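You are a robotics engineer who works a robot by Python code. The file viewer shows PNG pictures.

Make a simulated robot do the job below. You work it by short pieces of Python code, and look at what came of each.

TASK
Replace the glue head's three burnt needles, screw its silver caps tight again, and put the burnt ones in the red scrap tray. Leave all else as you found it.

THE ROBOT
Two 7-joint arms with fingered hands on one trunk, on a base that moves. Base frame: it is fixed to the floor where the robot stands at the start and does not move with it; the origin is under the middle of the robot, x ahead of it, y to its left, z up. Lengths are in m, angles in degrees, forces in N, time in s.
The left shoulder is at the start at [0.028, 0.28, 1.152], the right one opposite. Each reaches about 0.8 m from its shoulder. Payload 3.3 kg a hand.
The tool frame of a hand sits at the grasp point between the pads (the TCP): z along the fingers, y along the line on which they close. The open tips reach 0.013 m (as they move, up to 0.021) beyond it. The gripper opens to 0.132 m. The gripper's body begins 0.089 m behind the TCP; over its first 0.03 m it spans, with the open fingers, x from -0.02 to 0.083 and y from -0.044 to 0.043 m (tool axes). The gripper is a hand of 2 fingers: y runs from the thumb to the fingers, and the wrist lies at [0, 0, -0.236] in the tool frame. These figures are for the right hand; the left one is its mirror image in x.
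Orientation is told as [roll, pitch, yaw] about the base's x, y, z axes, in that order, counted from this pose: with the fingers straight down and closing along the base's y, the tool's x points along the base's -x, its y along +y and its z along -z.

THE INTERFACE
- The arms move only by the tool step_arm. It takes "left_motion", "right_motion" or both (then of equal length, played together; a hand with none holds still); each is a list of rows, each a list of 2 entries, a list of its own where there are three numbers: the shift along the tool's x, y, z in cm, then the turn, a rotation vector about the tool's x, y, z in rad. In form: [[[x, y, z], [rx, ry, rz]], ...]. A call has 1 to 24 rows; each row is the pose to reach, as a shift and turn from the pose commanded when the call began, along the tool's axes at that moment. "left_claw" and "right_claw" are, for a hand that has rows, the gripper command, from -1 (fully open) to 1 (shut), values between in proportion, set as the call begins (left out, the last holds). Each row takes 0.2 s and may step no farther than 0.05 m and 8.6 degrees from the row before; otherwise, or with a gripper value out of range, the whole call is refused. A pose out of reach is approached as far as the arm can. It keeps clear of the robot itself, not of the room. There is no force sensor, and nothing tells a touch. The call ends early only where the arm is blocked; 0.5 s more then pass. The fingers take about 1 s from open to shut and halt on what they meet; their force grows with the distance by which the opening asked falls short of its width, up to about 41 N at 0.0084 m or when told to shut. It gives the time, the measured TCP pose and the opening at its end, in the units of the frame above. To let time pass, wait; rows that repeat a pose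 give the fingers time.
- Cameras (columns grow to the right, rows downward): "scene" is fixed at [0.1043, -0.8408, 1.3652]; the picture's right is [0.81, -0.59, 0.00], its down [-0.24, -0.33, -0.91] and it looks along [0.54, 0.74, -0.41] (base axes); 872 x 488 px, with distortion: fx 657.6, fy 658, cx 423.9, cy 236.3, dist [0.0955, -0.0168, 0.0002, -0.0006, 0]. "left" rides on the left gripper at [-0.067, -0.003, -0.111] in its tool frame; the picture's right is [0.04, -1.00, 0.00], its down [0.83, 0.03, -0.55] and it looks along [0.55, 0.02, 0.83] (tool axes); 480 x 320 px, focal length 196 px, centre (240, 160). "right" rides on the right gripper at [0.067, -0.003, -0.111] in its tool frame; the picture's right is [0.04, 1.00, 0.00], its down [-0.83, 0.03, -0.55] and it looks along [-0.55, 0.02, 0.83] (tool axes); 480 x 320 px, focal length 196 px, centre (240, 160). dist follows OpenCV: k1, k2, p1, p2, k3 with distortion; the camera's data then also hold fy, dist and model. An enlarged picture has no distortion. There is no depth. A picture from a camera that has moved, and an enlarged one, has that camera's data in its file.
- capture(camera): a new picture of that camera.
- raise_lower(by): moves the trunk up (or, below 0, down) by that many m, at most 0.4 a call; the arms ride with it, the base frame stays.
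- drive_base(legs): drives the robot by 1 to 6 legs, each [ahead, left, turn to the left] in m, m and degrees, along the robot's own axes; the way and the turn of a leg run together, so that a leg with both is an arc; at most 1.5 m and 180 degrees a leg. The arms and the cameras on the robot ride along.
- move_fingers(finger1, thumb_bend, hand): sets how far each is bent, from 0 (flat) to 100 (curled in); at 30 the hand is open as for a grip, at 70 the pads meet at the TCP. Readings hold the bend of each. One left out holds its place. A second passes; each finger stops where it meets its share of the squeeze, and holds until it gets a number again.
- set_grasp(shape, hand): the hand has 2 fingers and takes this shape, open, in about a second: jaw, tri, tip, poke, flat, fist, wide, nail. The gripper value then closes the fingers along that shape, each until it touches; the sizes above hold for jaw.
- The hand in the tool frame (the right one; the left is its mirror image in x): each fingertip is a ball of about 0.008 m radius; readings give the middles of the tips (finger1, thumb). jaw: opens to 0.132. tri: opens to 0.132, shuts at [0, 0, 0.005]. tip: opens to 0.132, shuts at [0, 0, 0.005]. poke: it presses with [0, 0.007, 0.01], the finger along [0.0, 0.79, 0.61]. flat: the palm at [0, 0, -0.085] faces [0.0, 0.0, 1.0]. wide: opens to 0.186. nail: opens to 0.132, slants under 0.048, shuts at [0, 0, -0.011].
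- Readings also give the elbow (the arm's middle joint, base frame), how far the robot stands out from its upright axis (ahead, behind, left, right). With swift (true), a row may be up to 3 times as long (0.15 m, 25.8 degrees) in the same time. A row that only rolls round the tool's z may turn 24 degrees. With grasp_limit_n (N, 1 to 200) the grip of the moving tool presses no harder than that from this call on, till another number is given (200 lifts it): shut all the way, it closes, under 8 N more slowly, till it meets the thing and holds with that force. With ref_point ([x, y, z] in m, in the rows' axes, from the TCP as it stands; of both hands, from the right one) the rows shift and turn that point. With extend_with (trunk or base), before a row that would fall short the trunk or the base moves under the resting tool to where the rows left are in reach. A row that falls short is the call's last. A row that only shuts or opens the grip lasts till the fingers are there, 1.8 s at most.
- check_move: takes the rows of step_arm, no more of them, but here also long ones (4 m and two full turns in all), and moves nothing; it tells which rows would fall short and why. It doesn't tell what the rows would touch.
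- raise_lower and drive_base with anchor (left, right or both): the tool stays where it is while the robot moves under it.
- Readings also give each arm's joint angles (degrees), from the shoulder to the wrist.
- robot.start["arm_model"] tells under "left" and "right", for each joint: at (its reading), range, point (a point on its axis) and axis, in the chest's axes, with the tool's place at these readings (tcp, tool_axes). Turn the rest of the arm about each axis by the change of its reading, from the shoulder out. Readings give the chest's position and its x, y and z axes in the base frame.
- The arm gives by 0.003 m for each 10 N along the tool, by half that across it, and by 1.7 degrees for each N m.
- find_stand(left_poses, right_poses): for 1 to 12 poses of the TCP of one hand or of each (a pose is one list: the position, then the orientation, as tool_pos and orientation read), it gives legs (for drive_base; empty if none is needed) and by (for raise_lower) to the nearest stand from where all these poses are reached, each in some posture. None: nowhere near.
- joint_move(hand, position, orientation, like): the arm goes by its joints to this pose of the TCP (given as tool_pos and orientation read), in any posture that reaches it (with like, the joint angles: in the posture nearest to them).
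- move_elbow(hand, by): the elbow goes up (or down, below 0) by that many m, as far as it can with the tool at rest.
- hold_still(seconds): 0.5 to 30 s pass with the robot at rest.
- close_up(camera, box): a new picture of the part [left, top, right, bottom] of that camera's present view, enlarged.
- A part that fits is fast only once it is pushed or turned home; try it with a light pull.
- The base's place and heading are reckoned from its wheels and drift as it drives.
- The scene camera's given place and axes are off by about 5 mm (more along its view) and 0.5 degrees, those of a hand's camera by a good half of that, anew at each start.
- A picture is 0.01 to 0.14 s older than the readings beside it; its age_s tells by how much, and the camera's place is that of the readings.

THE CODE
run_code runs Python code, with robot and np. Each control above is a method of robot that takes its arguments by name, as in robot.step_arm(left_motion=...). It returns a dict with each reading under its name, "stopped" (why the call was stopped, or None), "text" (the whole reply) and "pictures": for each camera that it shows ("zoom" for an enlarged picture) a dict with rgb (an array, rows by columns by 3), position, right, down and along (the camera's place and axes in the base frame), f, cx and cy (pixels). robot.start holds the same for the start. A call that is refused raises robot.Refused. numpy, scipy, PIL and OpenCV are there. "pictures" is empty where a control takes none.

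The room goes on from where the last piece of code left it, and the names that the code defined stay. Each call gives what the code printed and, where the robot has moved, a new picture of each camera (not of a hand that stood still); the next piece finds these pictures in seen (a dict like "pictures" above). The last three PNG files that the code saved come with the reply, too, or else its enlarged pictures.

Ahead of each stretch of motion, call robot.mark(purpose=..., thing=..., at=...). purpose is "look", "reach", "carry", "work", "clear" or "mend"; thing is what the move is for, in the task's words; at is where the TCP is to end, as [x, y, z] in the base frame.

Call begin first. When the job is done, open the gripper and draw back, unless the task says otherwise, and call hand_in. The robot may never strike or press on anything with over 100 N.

Request:
begin()

```text
The code runs in /workdir/runs/start0.
t: 0.0
left_tool_pos: [0.2816, -0.0223, 1.1465]
left_orientation: [0.1, 0.1, -0.1]
left_width: 0.1318
left_shape: jaw
left_bend: [30.0, 30.0]
left_fingertips: [[0.0003, 0.0739, 0.0051], [-0.0001, -0.075, 0.0048]]
left_joint angles: [157.9, -19.2, -108.2, 67.6, -79.6, 72.3, -97.1]
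left_elbow: [0.1424, 0.1584, 1.394]
right_tool_pos: [0.3884, -0.4127, 1.1705]
right_orientation: [0.0, 0.0, -0.1]
right_width: 0.1318
right_shape: jaw
right_bend: [30.0, 30.0]
right_fingertips: [[-0.0001, 0.0742, 0.0058], [0.0003, -0.0736, 0.0054]]
right_joint angles: [156.9, 7.7, 142.2, 67.3, 77.2, 80.2, 129.6]
right_elbow: [0.1736, -0.3393, 1.4019]
trunk travel left (down, up): [-0.434, 0.327]
robot x, y, heading: [0.0044, 0.0037, 0.1]
stands out: [0.438, 0.28, 0.344, 0.509]
chest position: [0.0115, -0.0025, 1.1524]
chest axes: [[0.9991, 0.0001, -0.0418], [0.0, 1.0, 0.0019], [0.0418, -0.0019, 0.9991]]
at 0 s; pictures: scene, right, left
```

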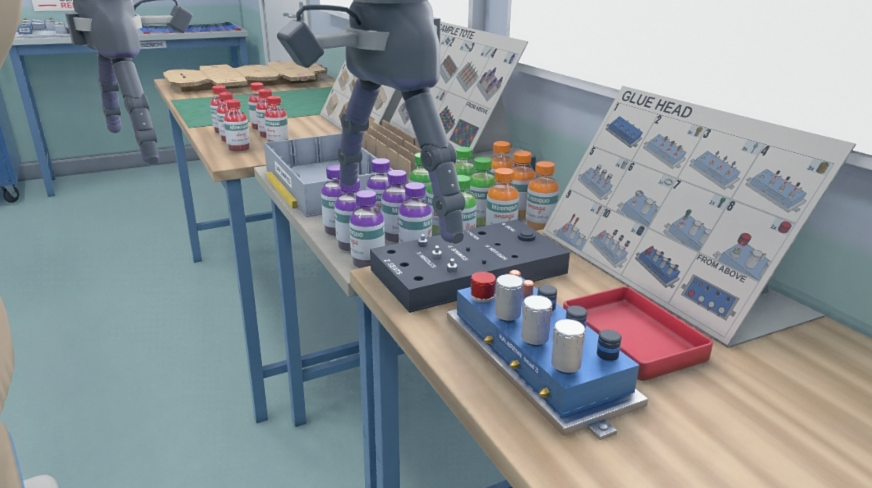

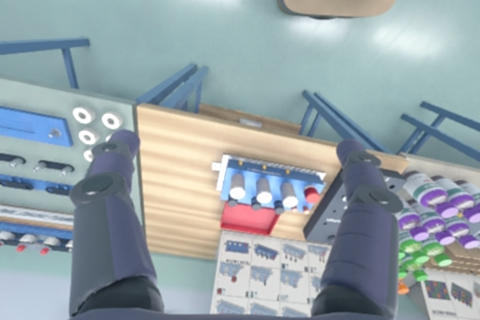

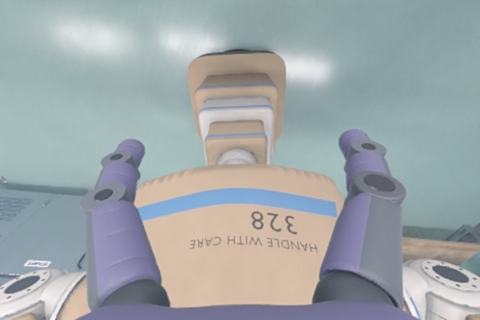

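```python
from PIL import Image
import json
print(robot.start.keys())
print(json.dumps(robot.start['arm_model']))
def cu(cam, box, name):
    r = robot.close_up(camera=cam, box=box)
    p = r['pictures']['zoom']
    Image.fromarray(p['rgb']).save(name)
    return p
z1=cu('scene',[540,70,870,350],'z1.png')
z2=cu('scene',[430,250,730,450],'z2.png')
z3=cu('scene',[360,200,590,320],'z3.png')
print({k:v for k,v in z1.items() if k!='rgb'}, z1['rgb'].shape)
for k,p in robot.start['pictures'].items(): print(k,{a:b for a,b in p.items() if a!='rgb'})
```

```text
dict_keys(['stopped', 'text', 't', 'left_tool_pos', 'left_orientation', 'left_width', 'left_shape', 'left_bend', 'left_fingertips', 'left_joint angles', 'left_elbow', 'right_tool_pos', 'right_orientation', 'right_width', 'right_shape', 'right_bend', 'right_fingertips', 'right_joint angles', 'right_elbow', 'trunk travel left (down, up)', 'robot x, y, heading', 'stands out', 'chest position', 'chest axes', 'pictures', 'arm_model'])
{"left": {"at": [157.87, -19.24, -108.21, 67.56, -79.59, 72.29, -97.1], "range": [[-66.0, 170.0], [-23.0, 147.0], [-147.0, 147.0], [2.0, 144.0], [-84.0, 84.0], [-115.0, 115.0], [-172.0, 172.0]], "point": [[0.0165, 0.2163, 0.0004], [0.0165, 0.2824, 0.0003], [0.0473, 0.2537, 0.0769], [0.1242, 0.1615, 0.244], [0.1899, -0.0265, 0.2633], [0.2576, -0.0182, 0.2447], [0.26, -0.0183, 0.1897]], "axis": [[-0.0001, -1.0, 0.0019], [-0.9275, 0.0008, 0.3739], [-0.353, 0.3279, -0.8763], [0.9195, 0.2946, -0.2602], [-0.2604, -0.0395, -0.9647], [-0.1234, 0.9923, -0.0073], [-0.0433, 0.002, 0.9991]], "slides": [false, false, false, false, false, false, false], "tcp": [0.2679, -0.0187, 0.0086], "tool_axes": [[-0.9991, 0.0001, -0.0433], [0.0002, 1.0, -0.002], [0.0433, -0.002, -0.9991]]}, "right": {"at": [156.93, 7.73,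 142.21, 67.28, 77.23, 80.21, 129.63], "range": [[-66.0, 170.0], [-23.0, 147.0], [-147.0, 147.0], [2.0, 144.0], [-84.0, 84.0], [-115.0, 115.0], [-172.0, 172.0]], "point": [[0.0165, -0.212, 0.0012], [0.0164, -0.2781, 0.0014], [0.0501, -0.2897, 0.0811], [0.1484, -0.3339, 0.2564], [0.3074, -0.452, 0.2845], [0.3616, -0.4075, 0.2747], [0.3641, -0.4077, 0.2198]], "axis": [[-0.0001, -1.0, 0.0019], [0.9212, -0.0008, -0.389], [0.3855, -0.1328, 0.9131], [0.606, 0.7827, -0.142], [0.0868, 0.1124, 0.9899], [-0.6372, 0.7701, -0.0316], [0.0447, -0.0039, -0.999]], "slides": [false, false, false, false, false, false, false], "tcp": [0.3722, -0.4084, 0.0386], "tool_axes": [[-0.999, -0.0002, -0.0447], [0.0, 1.0, -0.004], [0.0447, -0.0039, -0.999]]}}
{'position': array([ 0.1043, -0.8408,  1.3652]), 'right': array([ 0.8078, -0.5895,  0.    ]), 'down': array([-0.2395, -0.3282, -0.9138]), 'along': array([ 0.5386,  0.7381, -0.4062]), 'f': 1153.4, 'cx': 90.6, 'cy': 289.0, 'age_s': 0.02} (487, 872, 3)
scene {'position': array([ 0.1043, -0.8408,  1.3652]), 'right': array([ 0.8078, -0.5895,  0.    ]), 'down': array([-0.2395, -0.3282, -0.9138]), 'along': array([ 0.5386,  0.7381, -0.4062]), 'f': 657.6, 'cx': 423.9, 'cy': 236.3, 'fy': 658.0, 'dist': array([ 0.0955, -0.0168,  0.0002, -0.0006,  0.    ]), 'model': 'radial', 'age_s': 0.02}
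right {'position': array([ 0.3224, -0.4171,  1.2821]), 'right': array([-0.0407,  0.9992,  0.001 ]), 'down': array([0.8328, 0.0333, 0.5526]), 'along': array([ 0.552 ,  0.0234, -0.8334]), 'f': 195.9, 'cx': 240.0, 'cy': 160.0, 'age_s': 0.026}
left {'position': array([ 0.3499, -0.0258,  1.258 ]), 'right': array([-0.0412, -0.9992, -0.001 ]), 'down': array([-0.8308,  0.0337,  0.5556]), 'along': array([-0.5551,  0.0237, -0.8314]), 'f': 195.9, 'cx': 240.0, 'cy': 160.0, 'age_s': 0.022}
at 0 s; pictures: z1.png, z2.png, z3.png
```

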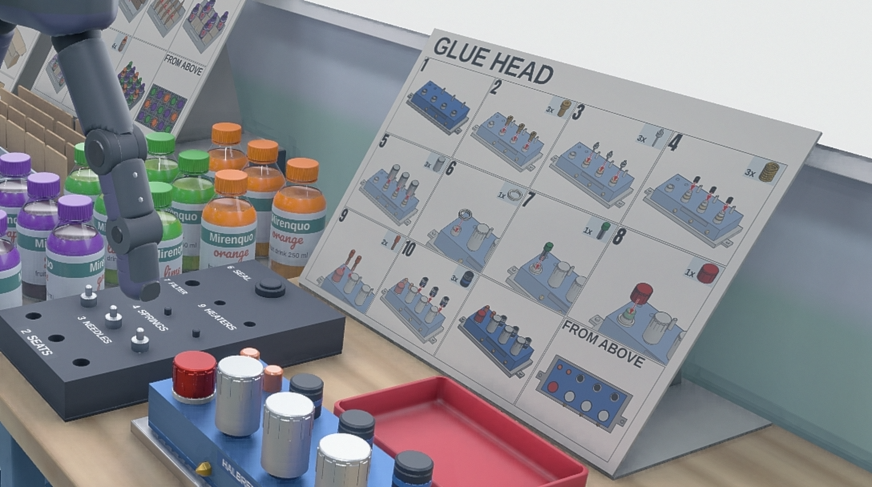

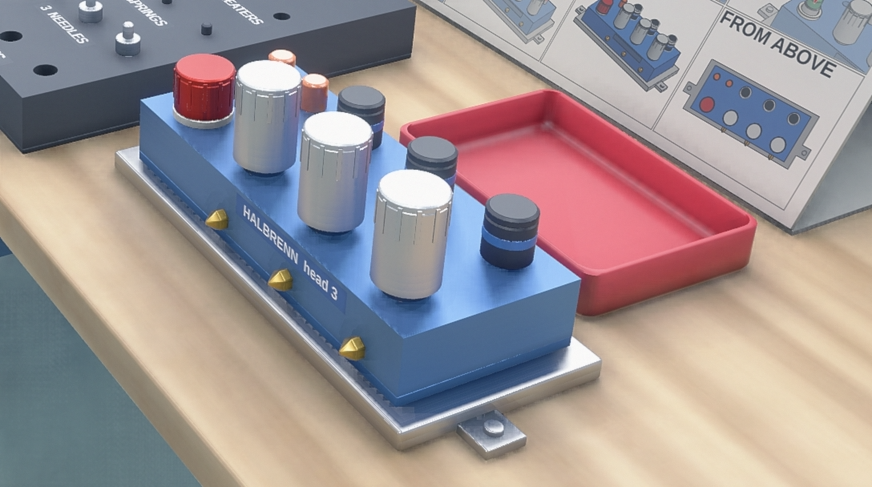

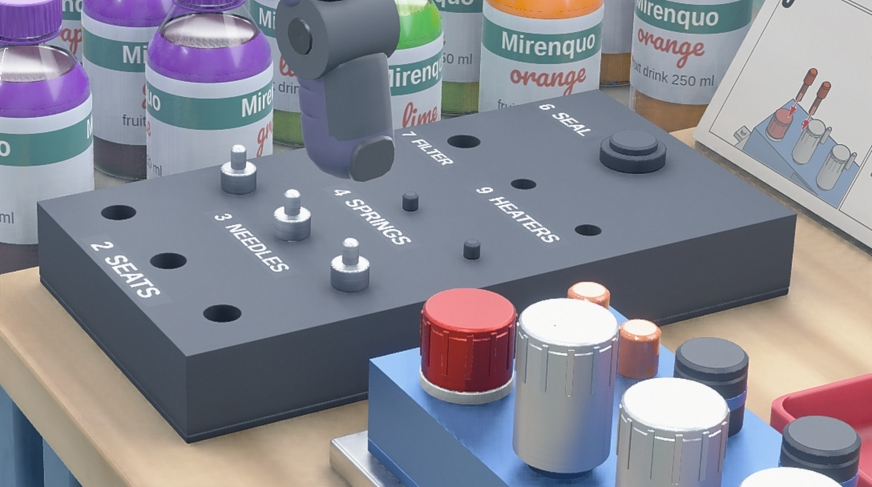

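```python
z1=cu('scene',[640,105,790,195],'z1.png')
z2=cu('scene',[575,105,705,210],'z2.png')
z3=cu('scene',[720,135,850,220],'z3.png')
```

```text
at 0 s; pictures: z1.png, z2.png, z3.png
```

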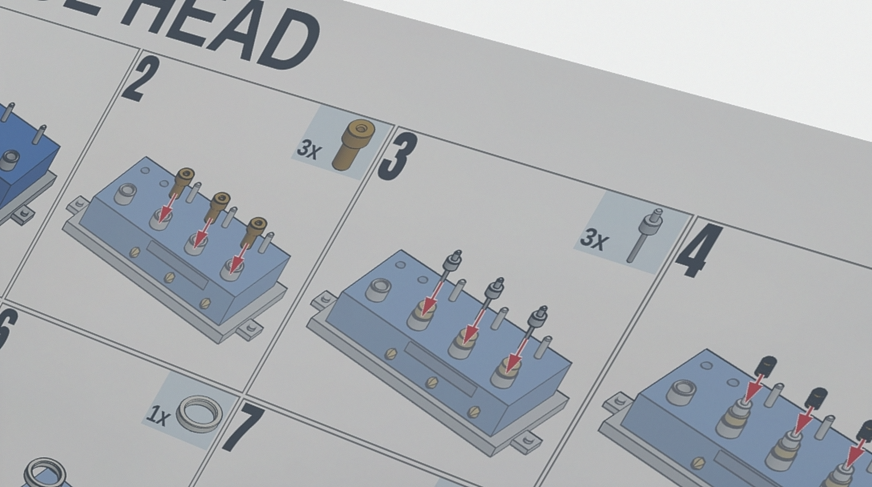

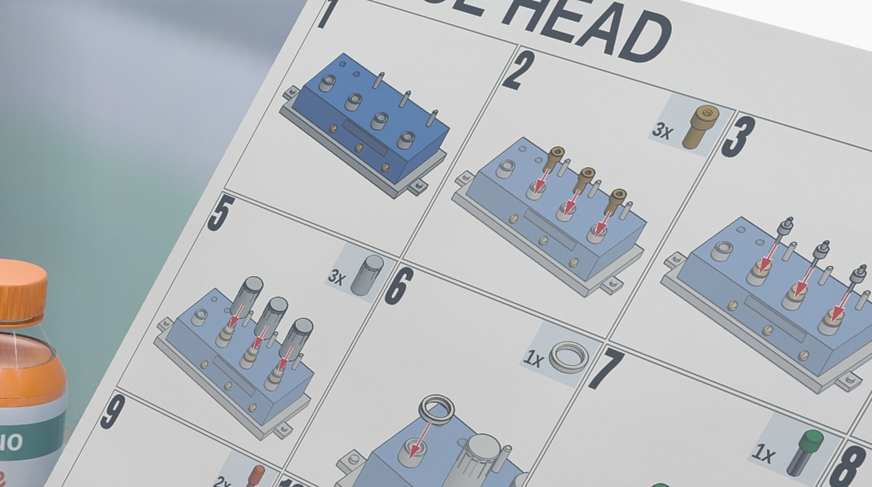

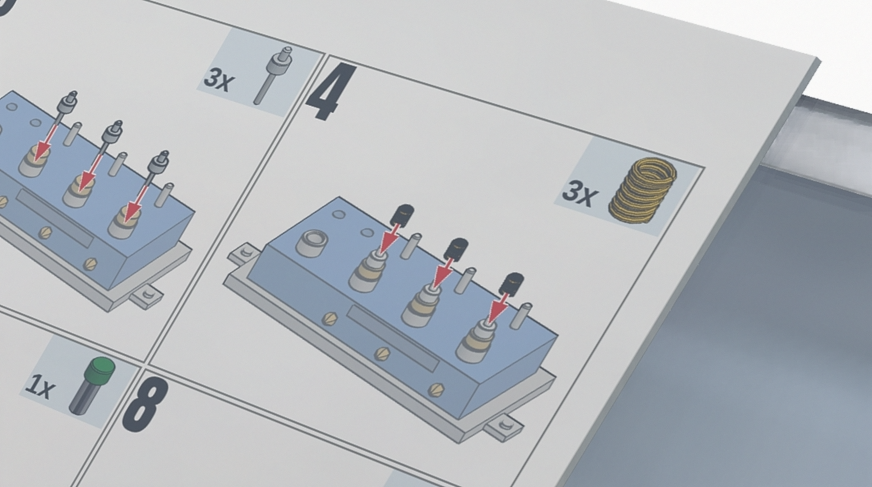

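```python
z1=cu('right',[200,135,340,245],'z1.png')
z2=cu('right',[280,150,420,260],'z2.png')
z3=cu('scene',[455,255,635,385],'z3.png')
for z in (z1,z2,z3): print({k:v for k,v in z.items() if k!='rgb'}, z['rgb'].shape)
```

```text
{'position': array([ 0.3224, -0.4171,  1.2821]), 'right': array([-0.0407,  0.9992,  0.001 ]), 'down': array([0.8328, 0.0333, 0.5526]), 'along': array([ 0.552 ,  0.0234, -0.8334]), 'f': 570.0, 'cx': 152.7, 'cy': 72.7, 'age_s': 0.026} (320, 480, 3)
{'position': array([ 0.3224, -0.4171,  1.2821]), 'right': array([-0.0407,  0.9992,  0.001 ]), 'down': array([0.8328, 0.0333, 0.5526]), 'along': array([ 0.552 ,  0.0234, -0.8334]), 'f': 570.0, 'cx': -80.0, 'cy': 29.1, 'age_s': 0.026} (320, 480, 3)
{'position': array([ 0.1043, -0.8408,  1.3652]), 'right': array([ 0.8078, -0.5895,  0.    ]), 'down': array([-0.2395, -0.3282, -0.9138]), 'along': array([ 0.5386,  0.7381, -0.4062]), 'f': 2476.9, 'cx': -16.4, 'cy': -69.8, 'age_s': 0.02} (487, 872, 3)
at 0 s; pictures: z1.png, z2.png, z3.png
```

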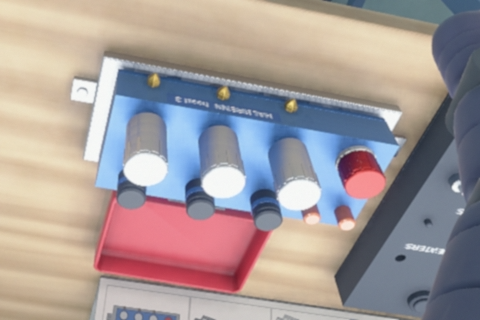

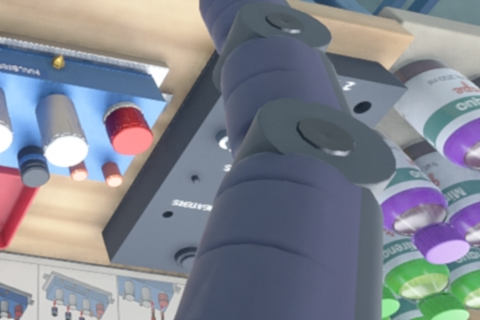

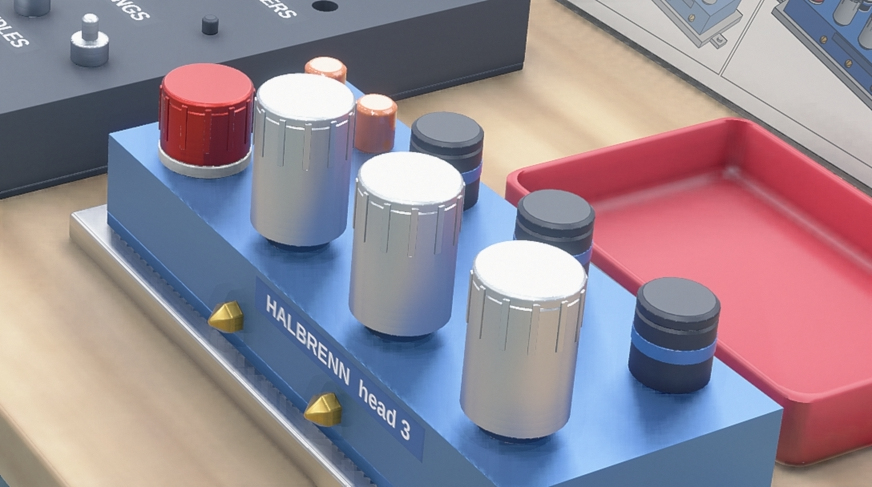

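```python
import cv2
from scipy.spatial.transform import Rotation as Rot
np.set_printoptions(precision=4, suppress=True)
def ray(p,u,v):
    if 'dist' in p and p.get('dist') is not None and np.any(p['dist']):
        K=np.array([[p['f'],0,p['cx']],[0,p.get('fy',p['f']),p['cy']],[0,0,1]])
        x,y=cv2.undistortPoints(np.array([[[u,v]]],float),K,np.array(p['dist']))[0,0]
    else:
        x=(u-p['cx'])/p['f']; y=(v-p['cy'])/p['f']
    d=np.array(p['along'])+x*np.array(p['right'])+y*np.array(p['down'])
    return np.array(p['position']), d/np.linalg.norm(d)
def tri(*obs):
    A=np.zeros((3,3));b=np.zeros(3);rs=[]
    for p,u,v in obs:
        o,d=ray(p,u,v);M=np.eye(3)-np.outer(d,d);A+=M;b+=M@o;rs.append((o,M))
    X=np.linalg.solve(A,b)
    return X,[round(float(np.linalg.norm(M@(X-o))),4) for o,M in rs]
def onz(p,u,v,z):
    o,d=ray(p,u,v);return o+d*(z-o[2])/d[2]
def proj(p,X):
    d=np.array(X)-p['position'];a=d@p['along']
    x=d@p['right']/a;y=d@p['down']/a
    if 'dist' in p and p.get('dist') is not None:
        k1,k2,p1,p2,k3=p['dist'];r2=x*x+y*y;s=1+k1*r2+k2*r2*r2
        x,y=x*s+2*p1*x*y+p2*(r2+2*x*x),y*s+p1*(r2+2*y*y)+2*p2*x*y
    return np.array([p['cx']+p['f']*x,p['cy']+p.get('fy',p['f'])*y])
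R1,R2,S3=z1,z2,z3
for n,a,b in [('capA',(528,269),(146,168)),('capB',(409,177),(223,181)),('capC',(305,96),(299,194)),('red',(206,83),(367,184)),('blk1',(679,299),(131,197)),('blk2',(555,209),(200,208)),('blk3',(447,130),(268,218)),('corner',(783,406),(96,187)),('noz',(210,320),(291,100))]:
    print(n,*tri((S3,*a),(R1,*b)))
```

```text
capA [ 0.6258 -0.4098  0.9586] [0.001, 0.001]
capB [ 0.6347 -0.3497  0.9606] [0.0008, 0.0008]
capC [ 0.6454 -0.2885  0.9614] [0.0006, 0.0006]
red [ 0.6577 -0.2231  0.9352] [0.0006, 0.0006]
blk1 [ 0.6876 -0.4211  0.9299] [0.0015, 0.0015]
blk2 [ 0.6966 -0.3602  0.9317] [0.0013, 0.0013]
blk3 [ 0.7072 -0.2987  0.9318] [0.0016, 0.0016]
corner [ 0.7049 -0.4539  0.9006] [0.0006, 0.0006]
noz [ 0.6108 -0.2841  0.8813] [0.0006, 0.0006]
at 0 s; pictures: none, as the robot has not moved
```

```python
S4=cu('scene',[400,215,545,296],'z1.png')
S5=cu('scene',[320,70,480,250],'z2.png')
S6=cu('scene',[540,270,730,390],'z3.png')
for z in (S4,S5,S6): print({k:v for k,v in z.items() if k in('f','cx','cy')}, z['rgb'].shape)
```

```text
{'f': 3961.0, 'cx': 144.2, 'cy': 128.1} (487, 872, 3)
{'f': 1791.0, 'cx': 500.6, 'cy': 449.9} (487, 872, 3)
{'f': 2684.1, 'cx': -412.5, 'cy': -134.8} (487, 872, 3)
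at 0 s; pictures: z1.png, z2.png, z3.png
```

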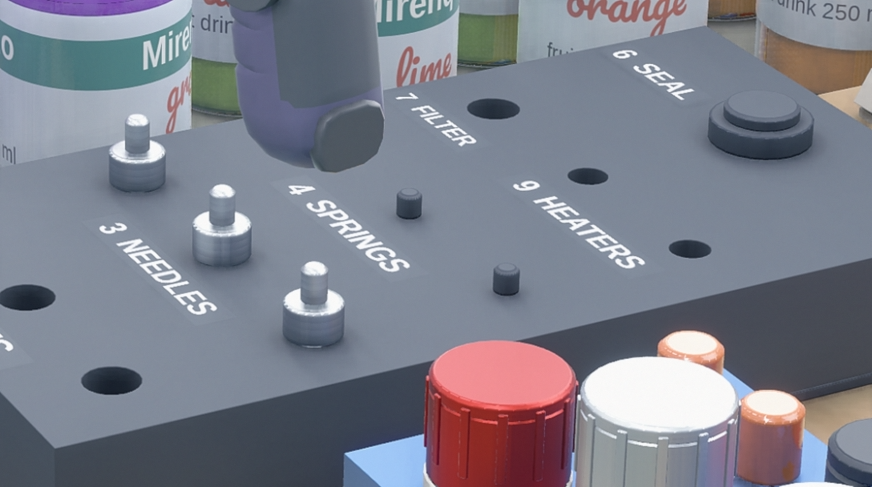

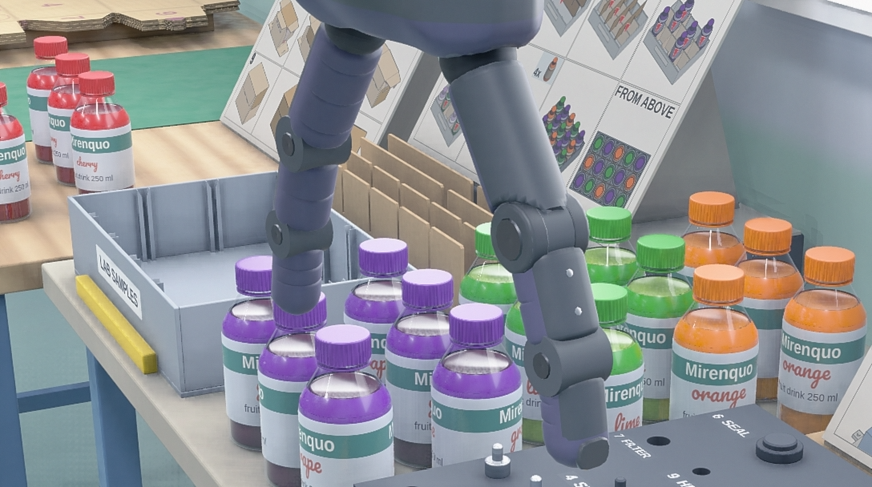

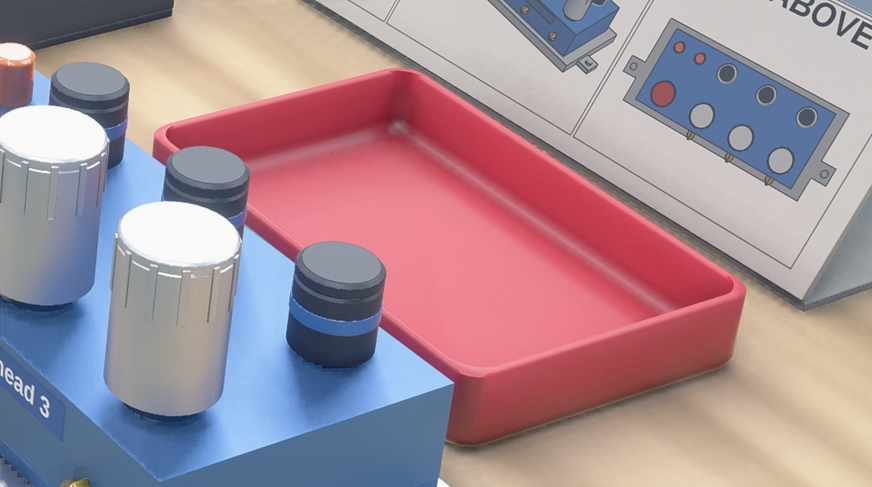

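```python
S0=robot.start['pictures']['scene']
for n,a,b in [('trayFarRight',(S6,741,283),(R1,95,266)),('trayFarLeft',(S6,402,71),(R1,244,288)),('peg1',(S4,506,269),(R2,195,176)),('heater1',(S4,690,248),(R2,168,214)),('seal',(S4,762,103),(R2,186,258)),('bolt',(S0,602,427),(R1,82,90))]:
    print(n,*tri(a,b))
print('block corner', *tri((S3,529,-5),(R2,102,232)))
for z in (0.84,0.845,0.85,0.855):
    print(z,'tray bottom',onz(S6,733,362,z),onz(S6,468,445,z))
zb=0.89
for zb in (0.885,0.89,0.895):
  for n,u,v in [('n1',314,333),('n2',222,254),('n3',137,179),('p1',506,288),('p2',409,212),('h1',690,248),('seat1',111,380)]:
    print(zb,n,onz(S4,u,v,zb))
```

```text
trayFarRight [ 0.8482 -0.4591  0.8808] [0.0031, 0.0031]
trayFarLeft [ 0.8947 -0.2875  0.87  ] [0.0029, 0.0029]
peg1 [ 0.7354 -0.135   0.9037] [0.0026, 0.0026]
heater1 [ 0.8015 -0.1382  0.8936] [0.0007, 0.0007]
seal [ 0.8503 -0.1125  0.9136] [0.0028, 0.0028]
bolt [ 0.6271 -0.4693  0.8558] [0.0006, 0.0006]
block corner [ 0.8465 -0.2025  0.9   ] [0.0142, 0.0142]
0.84 tray bottom [ 0.8702 -0.4521  0.84  ] [ 0.7585 -0.4285  0.84  ]
0.845 tray bottom [ 0.8629 -0.4558  0.845 ] [ 0.7523 -0.4324  0.845 ]
0.85 tray bottom [ 0.8556 -0.4595  0.85  ] [ 0.7461 -0.4364  0.85  ]
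0.855 tray bottom [ 0.8483 -0.4632  0.855 ] [ 0.7398 -0.4403  0.855 ]
0.885 n1 [ 0.6982 -0.1039  0.885 ]
0.885 n2 [ 0.7076 -0.0507  0.885 ]
0.885 n3 [0.7179 0.0036 0.885 ]
0.885 p1 [ 0.7575 -0.1136  0.885 ]
0.885 p2 [ 0.7673 -0.0602  0.885 ]
0.885 h1 [ 0.8156 -0.1248  0.885 ]
0.885 seat1 [ 0.6386 -0.0939  0.885 ]
0.89 n1 [ 0.692  -0.1116  0.89  ]
0.89 n2 [ 0.7014 -0.059   0.89  ]
0.89 n3 [ 0.7115 -0.0052  0.89  ]
0.89 p1 [ 0.7507 -0.1212  0.89  ]
0.89 p2 [ 0.7604 -0.0684  0.89  ]
0.89 h1 [ 0.8082 -0.1322  0.89  ]
0.89 seat1 [ 0.633  -0.1017  0.89  ]
0.895 n1 [ 0.6858 -0.1193  0.895 ]
0.895 n2 [ 0.6951 -0.0672  0.895 ]
0.895 n3 [ 0.7051 -0.014   0.895 ]
0.895 p1 [ 0.7439 -0.1287  0.895 ]
0.895 p2 [ 0.7535 -0.0765  0.895 ]
0.895 h1 [ 0.8008 -0.1397  0.895 ]
0.895 seat1 [ 0.6274 -0.1095  0.895 ]
at 0 s; pictures: none, as the robot has not moved
```

```python
R0=robot.start['pictures']['right']; L0=robot.start['pictures']['left']
print('edge',onz(R0,137,103,0.85),onz(R0,300,137,0.85),onz(R0,405,157,0.85), onz(S0,351,272,0.85), onz(S0,535,487,0.85))
print('legs',onz(R0,193,65,0),onz(R0,205,67,0),onz(R0,305,92,0))
for z in (0.15,0.25,0.35): print('base',z,onz(L0,192,57,z),onz(L0,284,55,z), onz(R0,282,5,z),onz(R0,394,8,z),onz(R0,335,17,z))
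poses=[[0.626,-0.41,0.95,0,0,0],[0.645,-0.288,0.92,0,0,0],[0.708,-0.01,0.90,0,0,0],[0.766,-0.02,0.90,0,0,0],[0.80,-0.38,0.89,0,0,0],[0.766,-0.02,1.0,0,0,0],[0.65,-0.55,0.89,0,0,0]]
r=robot.find_stand(right_poses=poses); print(r['text'])
Z=cu('right',[100,0,420,180],'z1.png')
Z=cu('left',[120,20,360,240],'z2.png')
```

```text
edge [ 0.4662 -0.6394  0.85  ] [ 0.535  -0.2605  0.85  ] [0.5818 0.0271 0.85  ] [0.5975 0.0473 0.85  ] [ 0.5055 -0.4853  0.85  ]
legs [ 0.5062 -0.6877  0.    ] [ 0.5142 -0.6171  0.    ] [0.6344 0.0125 0.    ]
base 0.15 [0.2432 0.2216 0.15  ] [ 0.2331 -0.2404  0.15  ] [ 0.2193 -0.2288  0.15  ] [0.2092 0.2857 0.15  ] [0.2531 0.0258 0.15  ]
base 0.25 [0.2528 0.1993 0.25  ] [ 0.2436 -0.2211  0.25  ] [ 0.2284 -0.2455  0.25  ] [0.2192 0.2236 0.25  ] [ 0.2592 -0.0133  0.25  ]
base 0.35 [0.2624 0.1769 0.35  ] [ 0.2542 -0.2017  0.35  ] [ 0.2375 -0.2621  0.35  ] [0.2292 0.1615 0.35  ] [ 0.2654 -0.0525  0.35  ]
legs: [[0.3, 0.0, 0.0], [0.0, 0.0, 15.0]]
by: 0.0
at 0 s; pictures: scene, z1.png, z2.png
```

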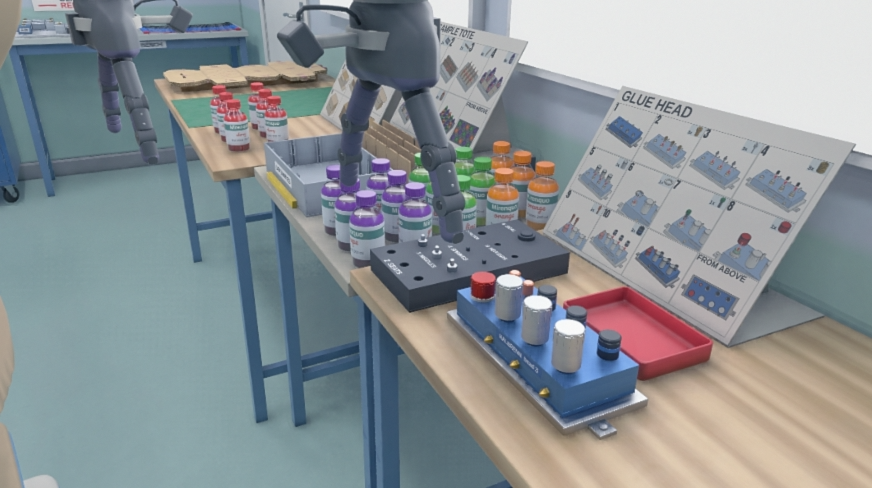

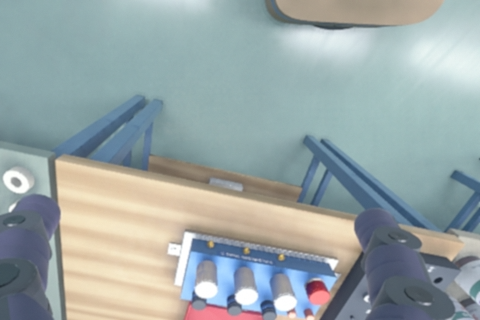

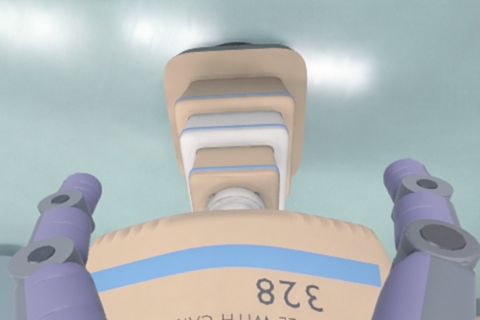

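```python
from scipy.optimize import least_squares
AM=robot.start['arm_model']
def fk(q,hand='right'):
    m=AM[hand];R=np.eye(3);t=np.zeros(3);pts=[]
    for i in range(7):
        a=np.array(m['axis'][i]);a/=np.linalg.norm(a);p=np.array(m['point'][i])
        pts.append(R@p+t)
        Ri=Rot.from_rotvec(a*np.radians(q[i]-m['at'][i])).as_matrix()
        t=t+R@(p-Ri@p);R=R@Ri
    return R@np.array(m['tcp'])+t, R@np.array(m['tool_axes']).T, pts
RD=np.diag([-1.,1,-1])
def ori2R(o): return Rot.from_euler('xyz',o,degrees=True).as_matrix()@RD
def R2ori(R): return Rot.from_matrix(R@RD.T).as_euler('xyz',degrees=True)
cp=np.array(robot.start['chest position']);cR=np.array(robot.start['chest axes']).T
def ik(p,R,q0,cp,cR,hand='right',w=0.002,free7=True):
    rg=np.array(AM[hand]['range']).copy()
    if free7: rg[6]=[-720,720]
    pl=cR.T@(np.array(p)-cp);Rl=cR.T@R
    mid=rg.mean(1);half=(rg[:,1]-rg[:,0])/2
    def f(q):
        P,Q,_=fk(q,hand)
        return np.r_[(P-pl)*10,Rot.from_matrix(Q@Rl.T).as_rotvec(),w*((q-mid)/half)[:6]**3]
    s=least_squares(f,np.clip(q0,rg[:,0]+.01,rg[:,1]-.01),bounds=(rg[:,0],rg[:,1]),x_scale=50)
    return s.x,np.linalg.norm(s.fun[:3])/10,np.degrees(np.linalg.norm(s.fun[3:6]))
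q0=np.array(robot.start['right_joint angles'])
np.set_printoptions(precision=4, suppress=True,linewidth=170)
for bx,by,h,dz in [(0.30,0,15,0),(0.30,0,0,0),(0.30,0.03,8,0),(0.30,0,15,0.1),(0.30,0,15,-0.1)]:
    Rb=Rot.from_euler('z',h,degrees=True).as_matrix()
    c=Rb@cp+[bx,by,dz];C=Rb@cR
    print('stand',bx,by,h,dz)
    for p in poses:
        q,e,a=ik(p[:3],ori2R([0,0,-9]),q0,c,C,w=0.02)
        print('  ',p[:3],np.round(q),round(e,4),round(a,2),'elbow',np.round(C@fk(q)[2][3]+c,2))
```

```text
stand 0.3 0 15 0
   [0.626, -0.41, 0.95] [134.  -3. 100. 134.  55.  25.  69.] 0.0 0.03 elbow [ 0.62 -0.22  1.34]
   [0.645, -0.288, 0.92] [142. -18. 131. 140.  41.  16.  92.] 0.0 0.07 elbow [ 0.57 -0.15  1.36]
   [0.708, -0.01, 0.9] [114. -23. 147.  57.  84.  43. 186.] 0.0151 19.92 elbow [ 0.63 -0.1   1.23]
   [0.766, -0.02, 0.9] [114. -23. 147.  54.  75.  47. 182.] 0.0059 10.64 elbow [ 0.63 -0.1   1.23]
   [0.8, -0.38, 0.89] [119.   3. 121.  90.  57.  27. 110.] 0.0 0.0 elbow [ 0.67 -0.24  1.27]
   [0.766, -0.02, 1.0] [128. -23. 147.  58.  84.  48. 187.] 0.005 6.26 elbow [ 0.6  -0.11  1.29]
   [0.65, -0.55, 0.89] [128.  27. 104. 103.  53.  24.  70.] 0.0 0.0 elbow [ 0.64 -0.36  1.29]
stand 0.3 0 0 0
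   [0.626, -0.41, 0.95] [137. -14. 123. 119.  52.  28.  87.] 0.0 0.03 elbow [ 0.55 -0.23  1.34]
   [0.645, -0.288, 0.92] [142. -23. 147. 121.  44.  24. 105.] 0.0013 2.32 elbow [ 0.52 -0.18  1.35]
   [0.708, -0.01, 0.9] [101. -23. 147.  26.  84.  35. 190.] 0.043 19.13 elbow [ 0.6  -0.18  1.17]
   [0.766, -0.02, 0.9] [ 98. -23. 147.   9.  84.  49. 202.] 0.0098 6.14 elbow [ 0.6  -0.18  1.16]
   [0.8, -0.38, 0.89] [112.  -3. 131.  61.  64.  37. 130.] 0.0 0.01 elbow [ 0.61 -0.29  1.24]
   [0.766, -0.02, 1.0] [117. -23. 147.  34.  84.  34. 187.] 0.0316 16.84 elbow [ 0.59 -0.18  1.25]
   [0.65, -0.55, 0.89] [120.  12. 117.  90.  56.  28.  86.] 0.0 0.0 elbow [ 0.58 -0.36  1.27]
stand 0.3 0.03 8 0
   [0.626, -0.41, 0.95] [133.  -4. 108. 123.  55.  27.  76.] 0.0 0.02 elbow [ 0.59 -0.22  1.34]
   [0.645, -0.288, 0.92] [140. -18. 134. 131.  43.  20.  94.] 0.0 0.05 elbow [ 0.56 -0.14  1.35]
   [0.708, -0.01, 0.9] [112. -23. 147.  54.  84.  41. 181.] 0.0187 19.43 elbow [ 0.62 -0.11  1.22]
   [0.766, -0.02, 0.9] [107. -23. 144.  35.  84.  49. 193.] 0.0051 8.33 elbow [ 0.62 -0.11  1.2 ]
   [0.8, -0.38, 0.89] [116.   4. 125.  76.  60.  32. 116.] 0.0 0.01 elbow [ 0.64 -0.25  1.26]
   [0.766, -0.02, 1.0] [127. -23. 147.  54.  84.  44. 182.] 0.0092 7.1 elbow [ 0.59 -0.11  1.29]
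   [0.65, -0.55, 0.89] [124.  25. 111.  91.  54.  28.  77.] 0.0 0.0 elbow [ 0.6  -0.36  1.28]
stand 0.3 0 15 0.1
   [0.626, -0.41, 0.95] [119.   6. 113. 132.  53.   4.  70.] 0.0 0.02 elbow [ 0.67 -0.25  1.37]
   [0.645, -0.288, 0.92] [120. -13. 135. 135.  45.  -4.  95.] 0.0 0.05 elbow [ 0.64 -0.15  1.37]
   [0.708, -0.01, 0.9] [ 90. -23. 142.  26.  84.  52. 206.] 0.0121 18.34 elbow [ 0.64 -0.1   1.22]
   [0.766, -0.02, 0.9] [102. -23. 147.  53.  61.  40. 172.] 0.0061 11.07 elbow [ 0.64 -0.1   1.28]
   [0.8, -0.38, 0.89] [102.   5. 122.  84.  59.  13. 115.] 0.0 0.0 elbow [ 0.69 -0.24  1.29]
   [0.766, -0.02, 1.0] [114. -23. 147.  54.  75.  47. 182.] 0.0059 10.64 elbow [ 0.63 -0.1   1.33]
   [0.65, -0.55, 0.89] [110.  33. 116.  97.  53.  10.  74.] 0.0 0.0 elbow [ 0.66 -0.38  1.31]
stand 0.3 0 15 -0.1
   [0.626, -0.41, 0.95] [144. -10.  90. 126.  61.  46.  76.] 0.0 0.02 elbow [ 0.57 -0.2   1.28]
   [0.645, -0.288, 0.92] [160. -23. 126. 135.  43.  40.  95.] 0.0001 0.08 elbow [ 0.49 -0.14  1.3 ]
   [0.708, -0.01, 0.9] [135. -23. 147.  80.  84.  37. 171.] 0.0206 19.32 elbow [ 0.58 -0.11  1.22]
   [0.766, -0.02, 0.9] [128. -23. 147.  58.  84.  48. 187.] 0.005 6.26 elbow [ 0.6  -0.11  1.19]
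   [0.8, -0.38, 0.89] [134.   3. 120.  88.  59.  43. 112.] 0.0 0.0 elbow [ 0.63 -0.25  1.24]
   [0.766, -0.02, 1.0] [145. -23. 147.  68.  84.  46. 181.] 0.0091 8.35 elbow [ 0.55 -0.12  1.26]
   [0.65, -0.55, 0.89] [141.  20.  94. 101.  56.  39.  72.] 0.0 0.01 elbow [ 0.6  -0.34  1.25]
at 0 s; pictures: none, as the robot has not moved
```

```python
import time
rng=np.random.default_rng(0)
rgR=np.array(AM['right']['range'])
def allik(p,R,c,C,n=12,hand='right'):
    out=[]
    rg=np.array(AM[hand]['range'])
    for i in range(n):
        qq=rng.uniform(rg[:,0],rg[:,1])
        q,e,a=ik(p,R,qq,c,C,hand=hand,w=0.02)
        q[6]=(q[6]+180)%360-180
        if e<0.001 and a<0.5 and not any(np.abs(q-o).max()<8 for o in out): out.append(q)
    return out
t0=time.time()
bx,by,h,dz=(0.30,0,15,0)
Rb=Rot.from_euler('z',h,degrees=True).as_matrix();c=Rb@cp+[bx,by,dz];C=Rb@cR
for p in poses[:5]:
    print(p[:3])
    for q in allik(p[:3],ori2R([0,0,-9]),c,C): print('    ',np.round(q),'elbow',np.round(C@fk(q)[2][3]+c,2))
print(time.time()-t0)
```

```text
[0.626, -0.41, 0.95]
     [134.  -3. 100. 134.  55.  25.  69.] elbow [ 0.62 -0.22  1.34]
     [ 15. 128. -19. 133. -61.  24.  63.] elbow [ 0.45 -0.49  1.33]
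[0.645, -0.288, 0.92]
     [-22. 129.  23. 140. -58.  17.  95.] elbow [ 0.56 -0.45  1.32]
     [142. -18. 131. 140.  41.  16.  92.] elbow [ 0.57 -0.15  1.36]
[0.708, -0.01, 0.9]
     [ 119.    6. -119.   96.  -62.   24.  113.] elbow [ 0.66 -0.2   1.27]
[0.766, -0.02, 0.9]
     [ 117.    5. -123.   81.  -64.   29.   99.] elbow [ 0.66 -0.2   1.26]
[0.8, -0.38, 0.89]
     [ 125.   58. -133.   86.  -77.   17.   48.] elbow [ 0.61 -0.45  1.23]
     [-42. 132.  18.  91. -54.  28.  57.] elbow [ 0.61 -0.43  1.28]
     [119.   3. 121.  90.  57.  27. 110.] elbow [ 0.67 -0.24  1.27]
6.4455976486206055
at 0 s; pictures: none, as the robot has not moved
```

```python
print('next bench edge',onz(S0,345,290,0.83),onz(S0,256,172,0.83), 'leg foot',onz(S0,299,424,0))
W=[[0.626,-0.41,0.95],[0.645,-0.288,0.92],[0.688,-0.116,0.90],[0.708,-0.01,0.90],[0.766,-0.02,0.90],[0.766,-0.02,1.0],[0.79,-0.36,0.89],[0.62,-0.53,0.89]]
def margin(q): return np.minimum(q-rgR[:,0],rgR[:,1]-q)[:6]
res=[]
for bx in (0.26,0.32):
  for by in (0.1,0.18):
    for h in (-10,5,20):
      for dz in (0,):
        Rb=Rot.from_euler('z',h,degrees=True).as_matrix();c=Rb@cp+[bx,by,dz];C=Rb@cR
        ms=[];j7=[]
        for p in W:
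            q,e,a=ik(p,ori2R([0,0,-9]),q0,c,C,w=0.02)
            ms.append(margin(q).min() if e<0.001 and a<0.5 else -a-e*1000);j7.append(q[6])
        print(bx,by,h,dz,np.round(ms),np.round(j7))
```

```text
next bench edge [0.5747 0.03   0.83  ] [0.7062 0.7088 0.83  ] leg foot [0.7609 0.714  0.    ]
0.26 0.1 -10 0 [ 20.   5. -13. -19. -12. -18. -16.   8.] [103. 111. 157. 189. 183. 189. 129. 101.]
0.26 0.1 5 0 [ 28.  12.  -6. -18.  -3.   0.   9.  29.] [ 85.  96. 125. 166. 160. 174. 124.  84.]
0.26 0.1 20 0 [29. 17.  4. -8.  1.  3. 28. 31.] [ 69.  79. 113. 135. 141. 146. 105.  71.]
0.26 0.18 -10 0 [ 14.  16.  -2.  -8.  -5. -12. -24. -12.] [103. 108. 127. 177. 166. 172. 118.  89.]
0.26 0.18 5 0 [29. 25.  4. -8.  1.  3. -5. 11.] [ 84.  90. 114. 134. 145. 151. 112.  78.]
0.26 0.18 20 0 [29. 28. 12.  3.  7.  8. 25. 22.] [ 71.  73. 100. 121. 127. 131. 103.  77.]
0.32 0.1 -10 0 [ 18.   3. -28. -58. -17. -46.   0.  24.] [ 88.  97. 147. 168. 187. 171. 129.  89.]
0.32 0.1 5 0 [ 29.  10. -14. -34. -18. -12.  23.  31.] [ 71.  83. 114. 158. 160. 171. 110.  71.]
0.32 0.1 20 0 [ 22.   3.   3. -18.  -7.  -4.  30.  29.] [ 55.  64. 107. 126. 133. 138.  92.  60.]
0.32 0.18 -10 0 [ 25.  12. -11. -26.  -8.  -5.  -9.  -1.] [ 89.  93. 116. 168. 175. 169. 118.  82.]
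0.32 0.18 5 0 [ 29.  23.   2. -18.  -7.  -2.  20.  32.] [ 72.  77. 104. 123. 131. 137. 109.  76.]
0.32 0.18 20 0 [28. 16.  5.  0.  4.  2. 31. 20.] [ 59.  59.  89. 115. 119. 122.  90.  72.]
at 0 s; pictures: none, as the robot has not moved
```

```python
for bx,by,h,dz in [(0.26,0.2,25,0),(0.28,0.22,25,0),(0.26,0.2,32,0),(0.24,0.2,30,0),(0.28,0.26,25,0),(0.26,0.16,35,0),(0.26,0.24,30,0),(0.26,0.2,30,0.06),(0.26,0.2,30,-0.06)]:
        Rb=Rot.from_euler('z',h,degrees=True).as_matrix();c=Rb@cp+[bx,by,dz];C=Rb@cR
        ms=[];j7=[];wi=[]
        for p in W:
            q,e,a=ik(p,ori2R([0,0,-9]),q0,c,C,w=0.02)
            ms.append(margin(q).min() if e<0.001 and a<0.5 else -a-e*1000);j7.append(q[6]);wi.append(int(np.argmin(margin(q)))+1)
        print(bx,by,h,dz,np.round(ms),wi,np.round(j7))
```

```text
0.26 0.2 25 0 [24. 30. 16.  7. 12. 11. 31. -4.] [1, 4, 4, 2, 2, 2, 3, 1] [ 69.  68.  91. 113. 119. 123.  97.  71.]
0.28 0.22 25 0 [20. 30. 13.  8. 13. 11. 32. -9.] [1, 5, 4, 2, 2, 2, 5, 1] [ 68.  63.  84. 106. 113. 116.  93.  72.]
0.26 0.2 32 0 [ 15.  29.  11.  12.  17.  14.  31. -14.] [1, 5, 4, 4, 2, 2, 5, 1] [ 68.  62.  82. 105. 112. 115.  92.  87.]
0.24 0.2 30 0 [ 18.  30.  17.  11.  17.  16.  33. -12.] [1, 5, 4, 2, 2, 2, 5, 1] [ 72.  68.  89. 110. 118. 120.  96.  80.]
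0.28 0.26 25 0 [ 12.  29.  17.  13.  18.  15.  27. -19.] [1, 5, 4, 2, 2, 2, 3, 1] [ 73.  64.  79.  98. 107. 110.  89.  64.]
0.26 0.16 35 0 [18. 20.  6.  9. 14. 11. 31. -7.] [1, 4, 4, 2, 2, 2, 5, 1] [ 62.  59.  84. 111. 116. 119.  89.  92.]
0.26 0.24 30 0 [  8.  29.  16.  14.  21.  18.  32. -22.] [1, 5, 4, 4, 2, 2, 1, 1] [ 74.  64.  80. 100. 108. 111.  92.  80.]
0.26 0.2 30 0.06 [ 25.  30.  15.  13.  17.  14.  30. -10.] [5, 4, 4, 2, 2, 2, 3, 1] [ 67.  64.  87. 109. 116. 115.  93.  81.]
0.26 0.2 30 -0.06 [  9.  27.  13.   7.  14.  13.  26. -14.] [1, 5, 4, 2, 2, 2, 1, 1] [ 70.  65.  85. 108. 115. 122.  94.  85.]
at 0 s; pictures: none, as the robot has not moved
```

```python
REF_A=robot.close_up(camera='scene',box=[495,300,640,381])['pictures']['zoom']
REF_BC=robot.close_up(camera='scene',box=[455,268,600,349])['pictures']['zoom']
th=np.radians(28);V=np.array([[np.sin(th),-(1-np.cos(th))],[1-np.cos(th),np.sin(th)]])/th
al=np.linalg.solve(V,[0.25-0.0044,0.2-0.0037]);print(al)
robot.mark(purpose='reach',thing='glue head',at=[0.78,0.01,1.17])
r=robot.drive_base(legs=[[float(al[0]),float(al[1]),28.0]])
print(r['text'])
```

```text
[0.2887 0.1324]
t: 3.0
left_tool_pos: [0.5052, 0.307, 1.1476]
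left_orientation: [0.2, 0.2, 27.9]
left_width: 0.1318
left_shape: jaw
left_bend: [30.0, 30.0]
left_fingertips: [[0.0003, 0.0739, 0.0051], [-0.0001, -0.075, 0.0048]]
left_joint angles: [158.0, -19.5, -108.7, 67.3, -79.4, 72.8, -97.3]
left_elbow: [0.2966, 0.4007, 1.392]
right_tool_pos: [0.7802, 0.0121, 1.1698]
right_orientation: [0.0, 0.2, 28.0]
right_width: 0.1318
right_shape: jaw
right_bend: [30.0, 30.0]
right_fingertips: [[-0.0001, 0.0742, 0.0058], [0.0003, -0.0736, 0.0054]]
right_joint angles: [156.9, 7.9, 142.4, 67.2, 77.1, 80.3, 129.7]
right_elbow: [0.555, -0.0225, 1.3994]
trunk travel left (down, up): [-0.434, 0.327]
robot x, y, heading: [0.2428, 0.1965, 27.9]
stands out: [0.439, 0.297, 0.345, 0.509]
chest position: [0.2545, 0.1982, 1.1521]
chest axes: [[0.8831, 0.4674, -0.0422], [-0.4677, 0.8839, 0.0017], [0.0381, 0.0182, 0.9991]]
at 3 s; pictures: scene, right, left, 018_zoom.png, 019_zoom.png
```

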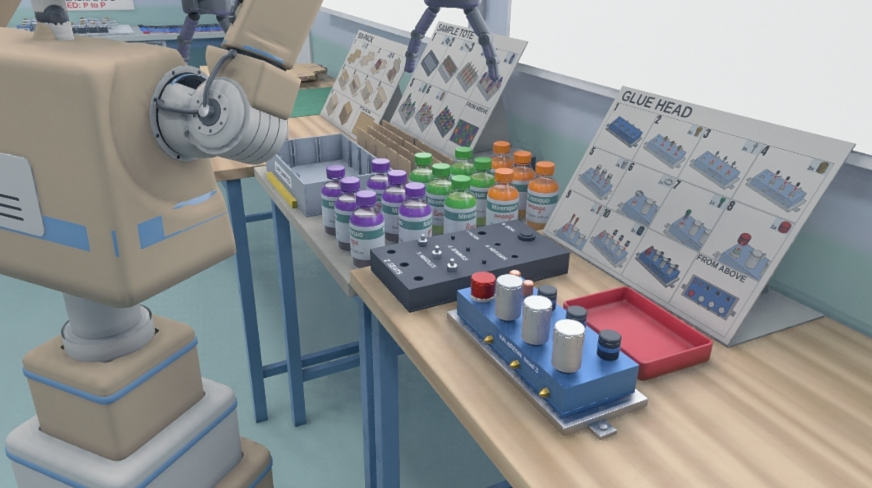

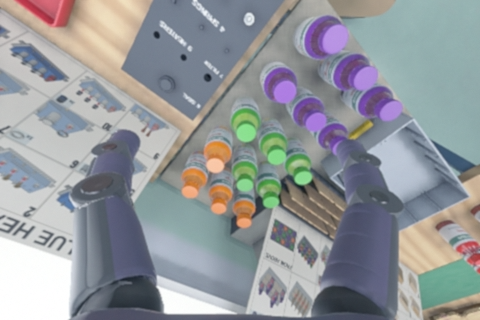

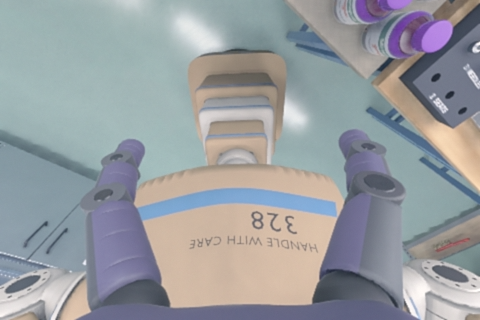

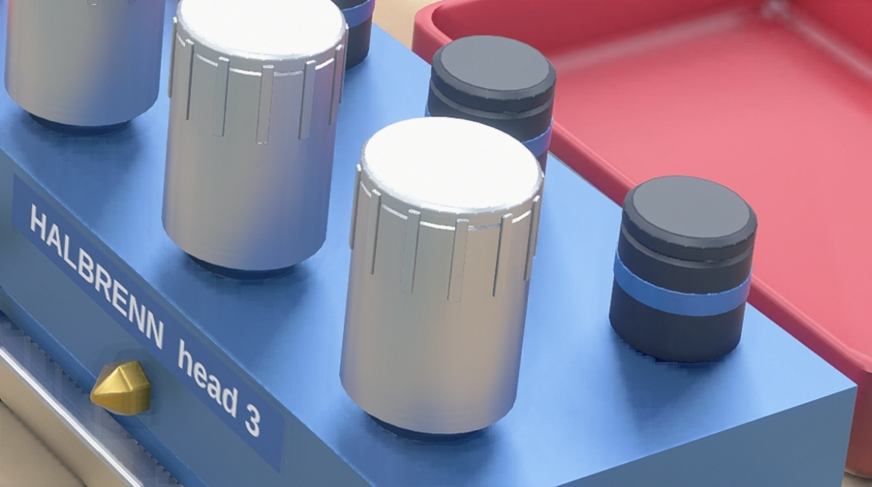

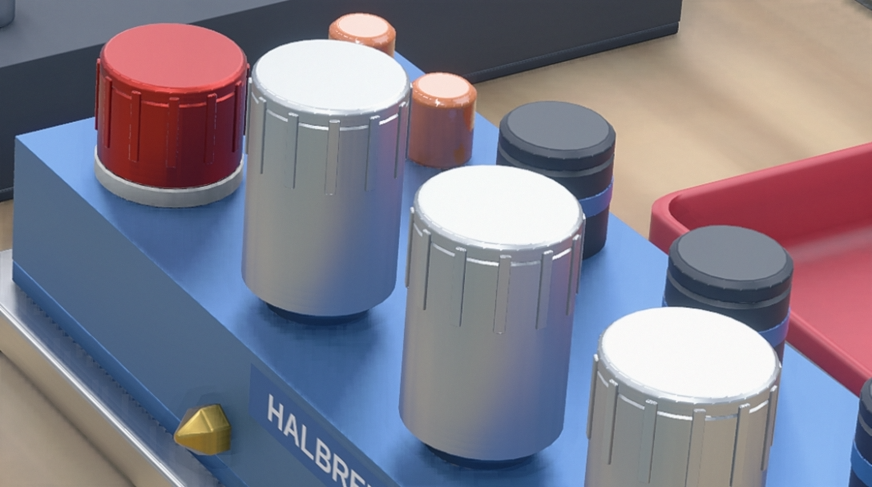

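```python
import pickle
ST=r
def zoom(cam,box):
    return robot.close_up(camera=cam,box=[float(b) for b in box])['pictures']['zoom']
def mosaic(cam,box,k=4):
    # undistorted pinhole picture, k times enlarged, from tiles
    W_,H_=(872,487) if cam=='scene' else (480,320)
    tw,thh=W_/k,H_/k
    l,t,rr,b=box
    full=(872,488) if cam=='scene' else (480,320)
    f0,cx0,cy0=(657.6,423.9,236.3) if cam=='scene' else (195.9,240,160)
    F=f0*k;CX=(cx0-l)*k;CY=(cy0-t)*k
    out=np.zeros((int((b-t)*k),int((rr-l)*k),3),np.uint8)
    nx=int(np.ceil((rr-l)/(tw-4)));ny=int(np.ceil((b-t)/(thh-4)))
    for iy in range(ny):
        for ix in range(nx):
            x0=int(min(max(l+ix*(tw-4)-2,0),full[0]-tw));y0=int(min(max(t+iy*(thh-4)-2,0),full[1]-thh))
            p=zoom(cam,[x0,y0,x0+int(tw),y0+int(thh)])
            s=F/p['f'];M=np.array([[s,0,CX-s*p['cx']],[0,s,CY-s*p['cy']]])
            w=cv2.warpAffine(p['rgb'],M,out.shape[1::-1],flags=cv2.INTER_CUBIC,borderMode=cv2.BORDER_REPLICATE)
            m=cv2.warpAffine(np.ones(p['rgb'].shape[:2],np.uint8),M,out.shape[1::-1],flags=cv2.INTER_NEAREST)>0
            out[m]=w[m]
    q={k_:v for k_,v in p.items()};q.update(rgb=out,f=F,cx=CX,cy=CY);return q
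def save(p,n): Image.fromarray(p['rgb'] if isinstance(p,dict) else p).save(n)
t0=time.time()
V1=mosaic('right',[110,0,290,125],5);V1['st']=ST;print(time.time()-t0)
save(V1,'a.png')
SB=mosaic('scene',[365,215,585,320],5);save(SB,'b.png');print(time.time()-t0)
```

```text
5.385448932647705
15.093279123306274
at 3 s; pictures: a.png, b.png
```

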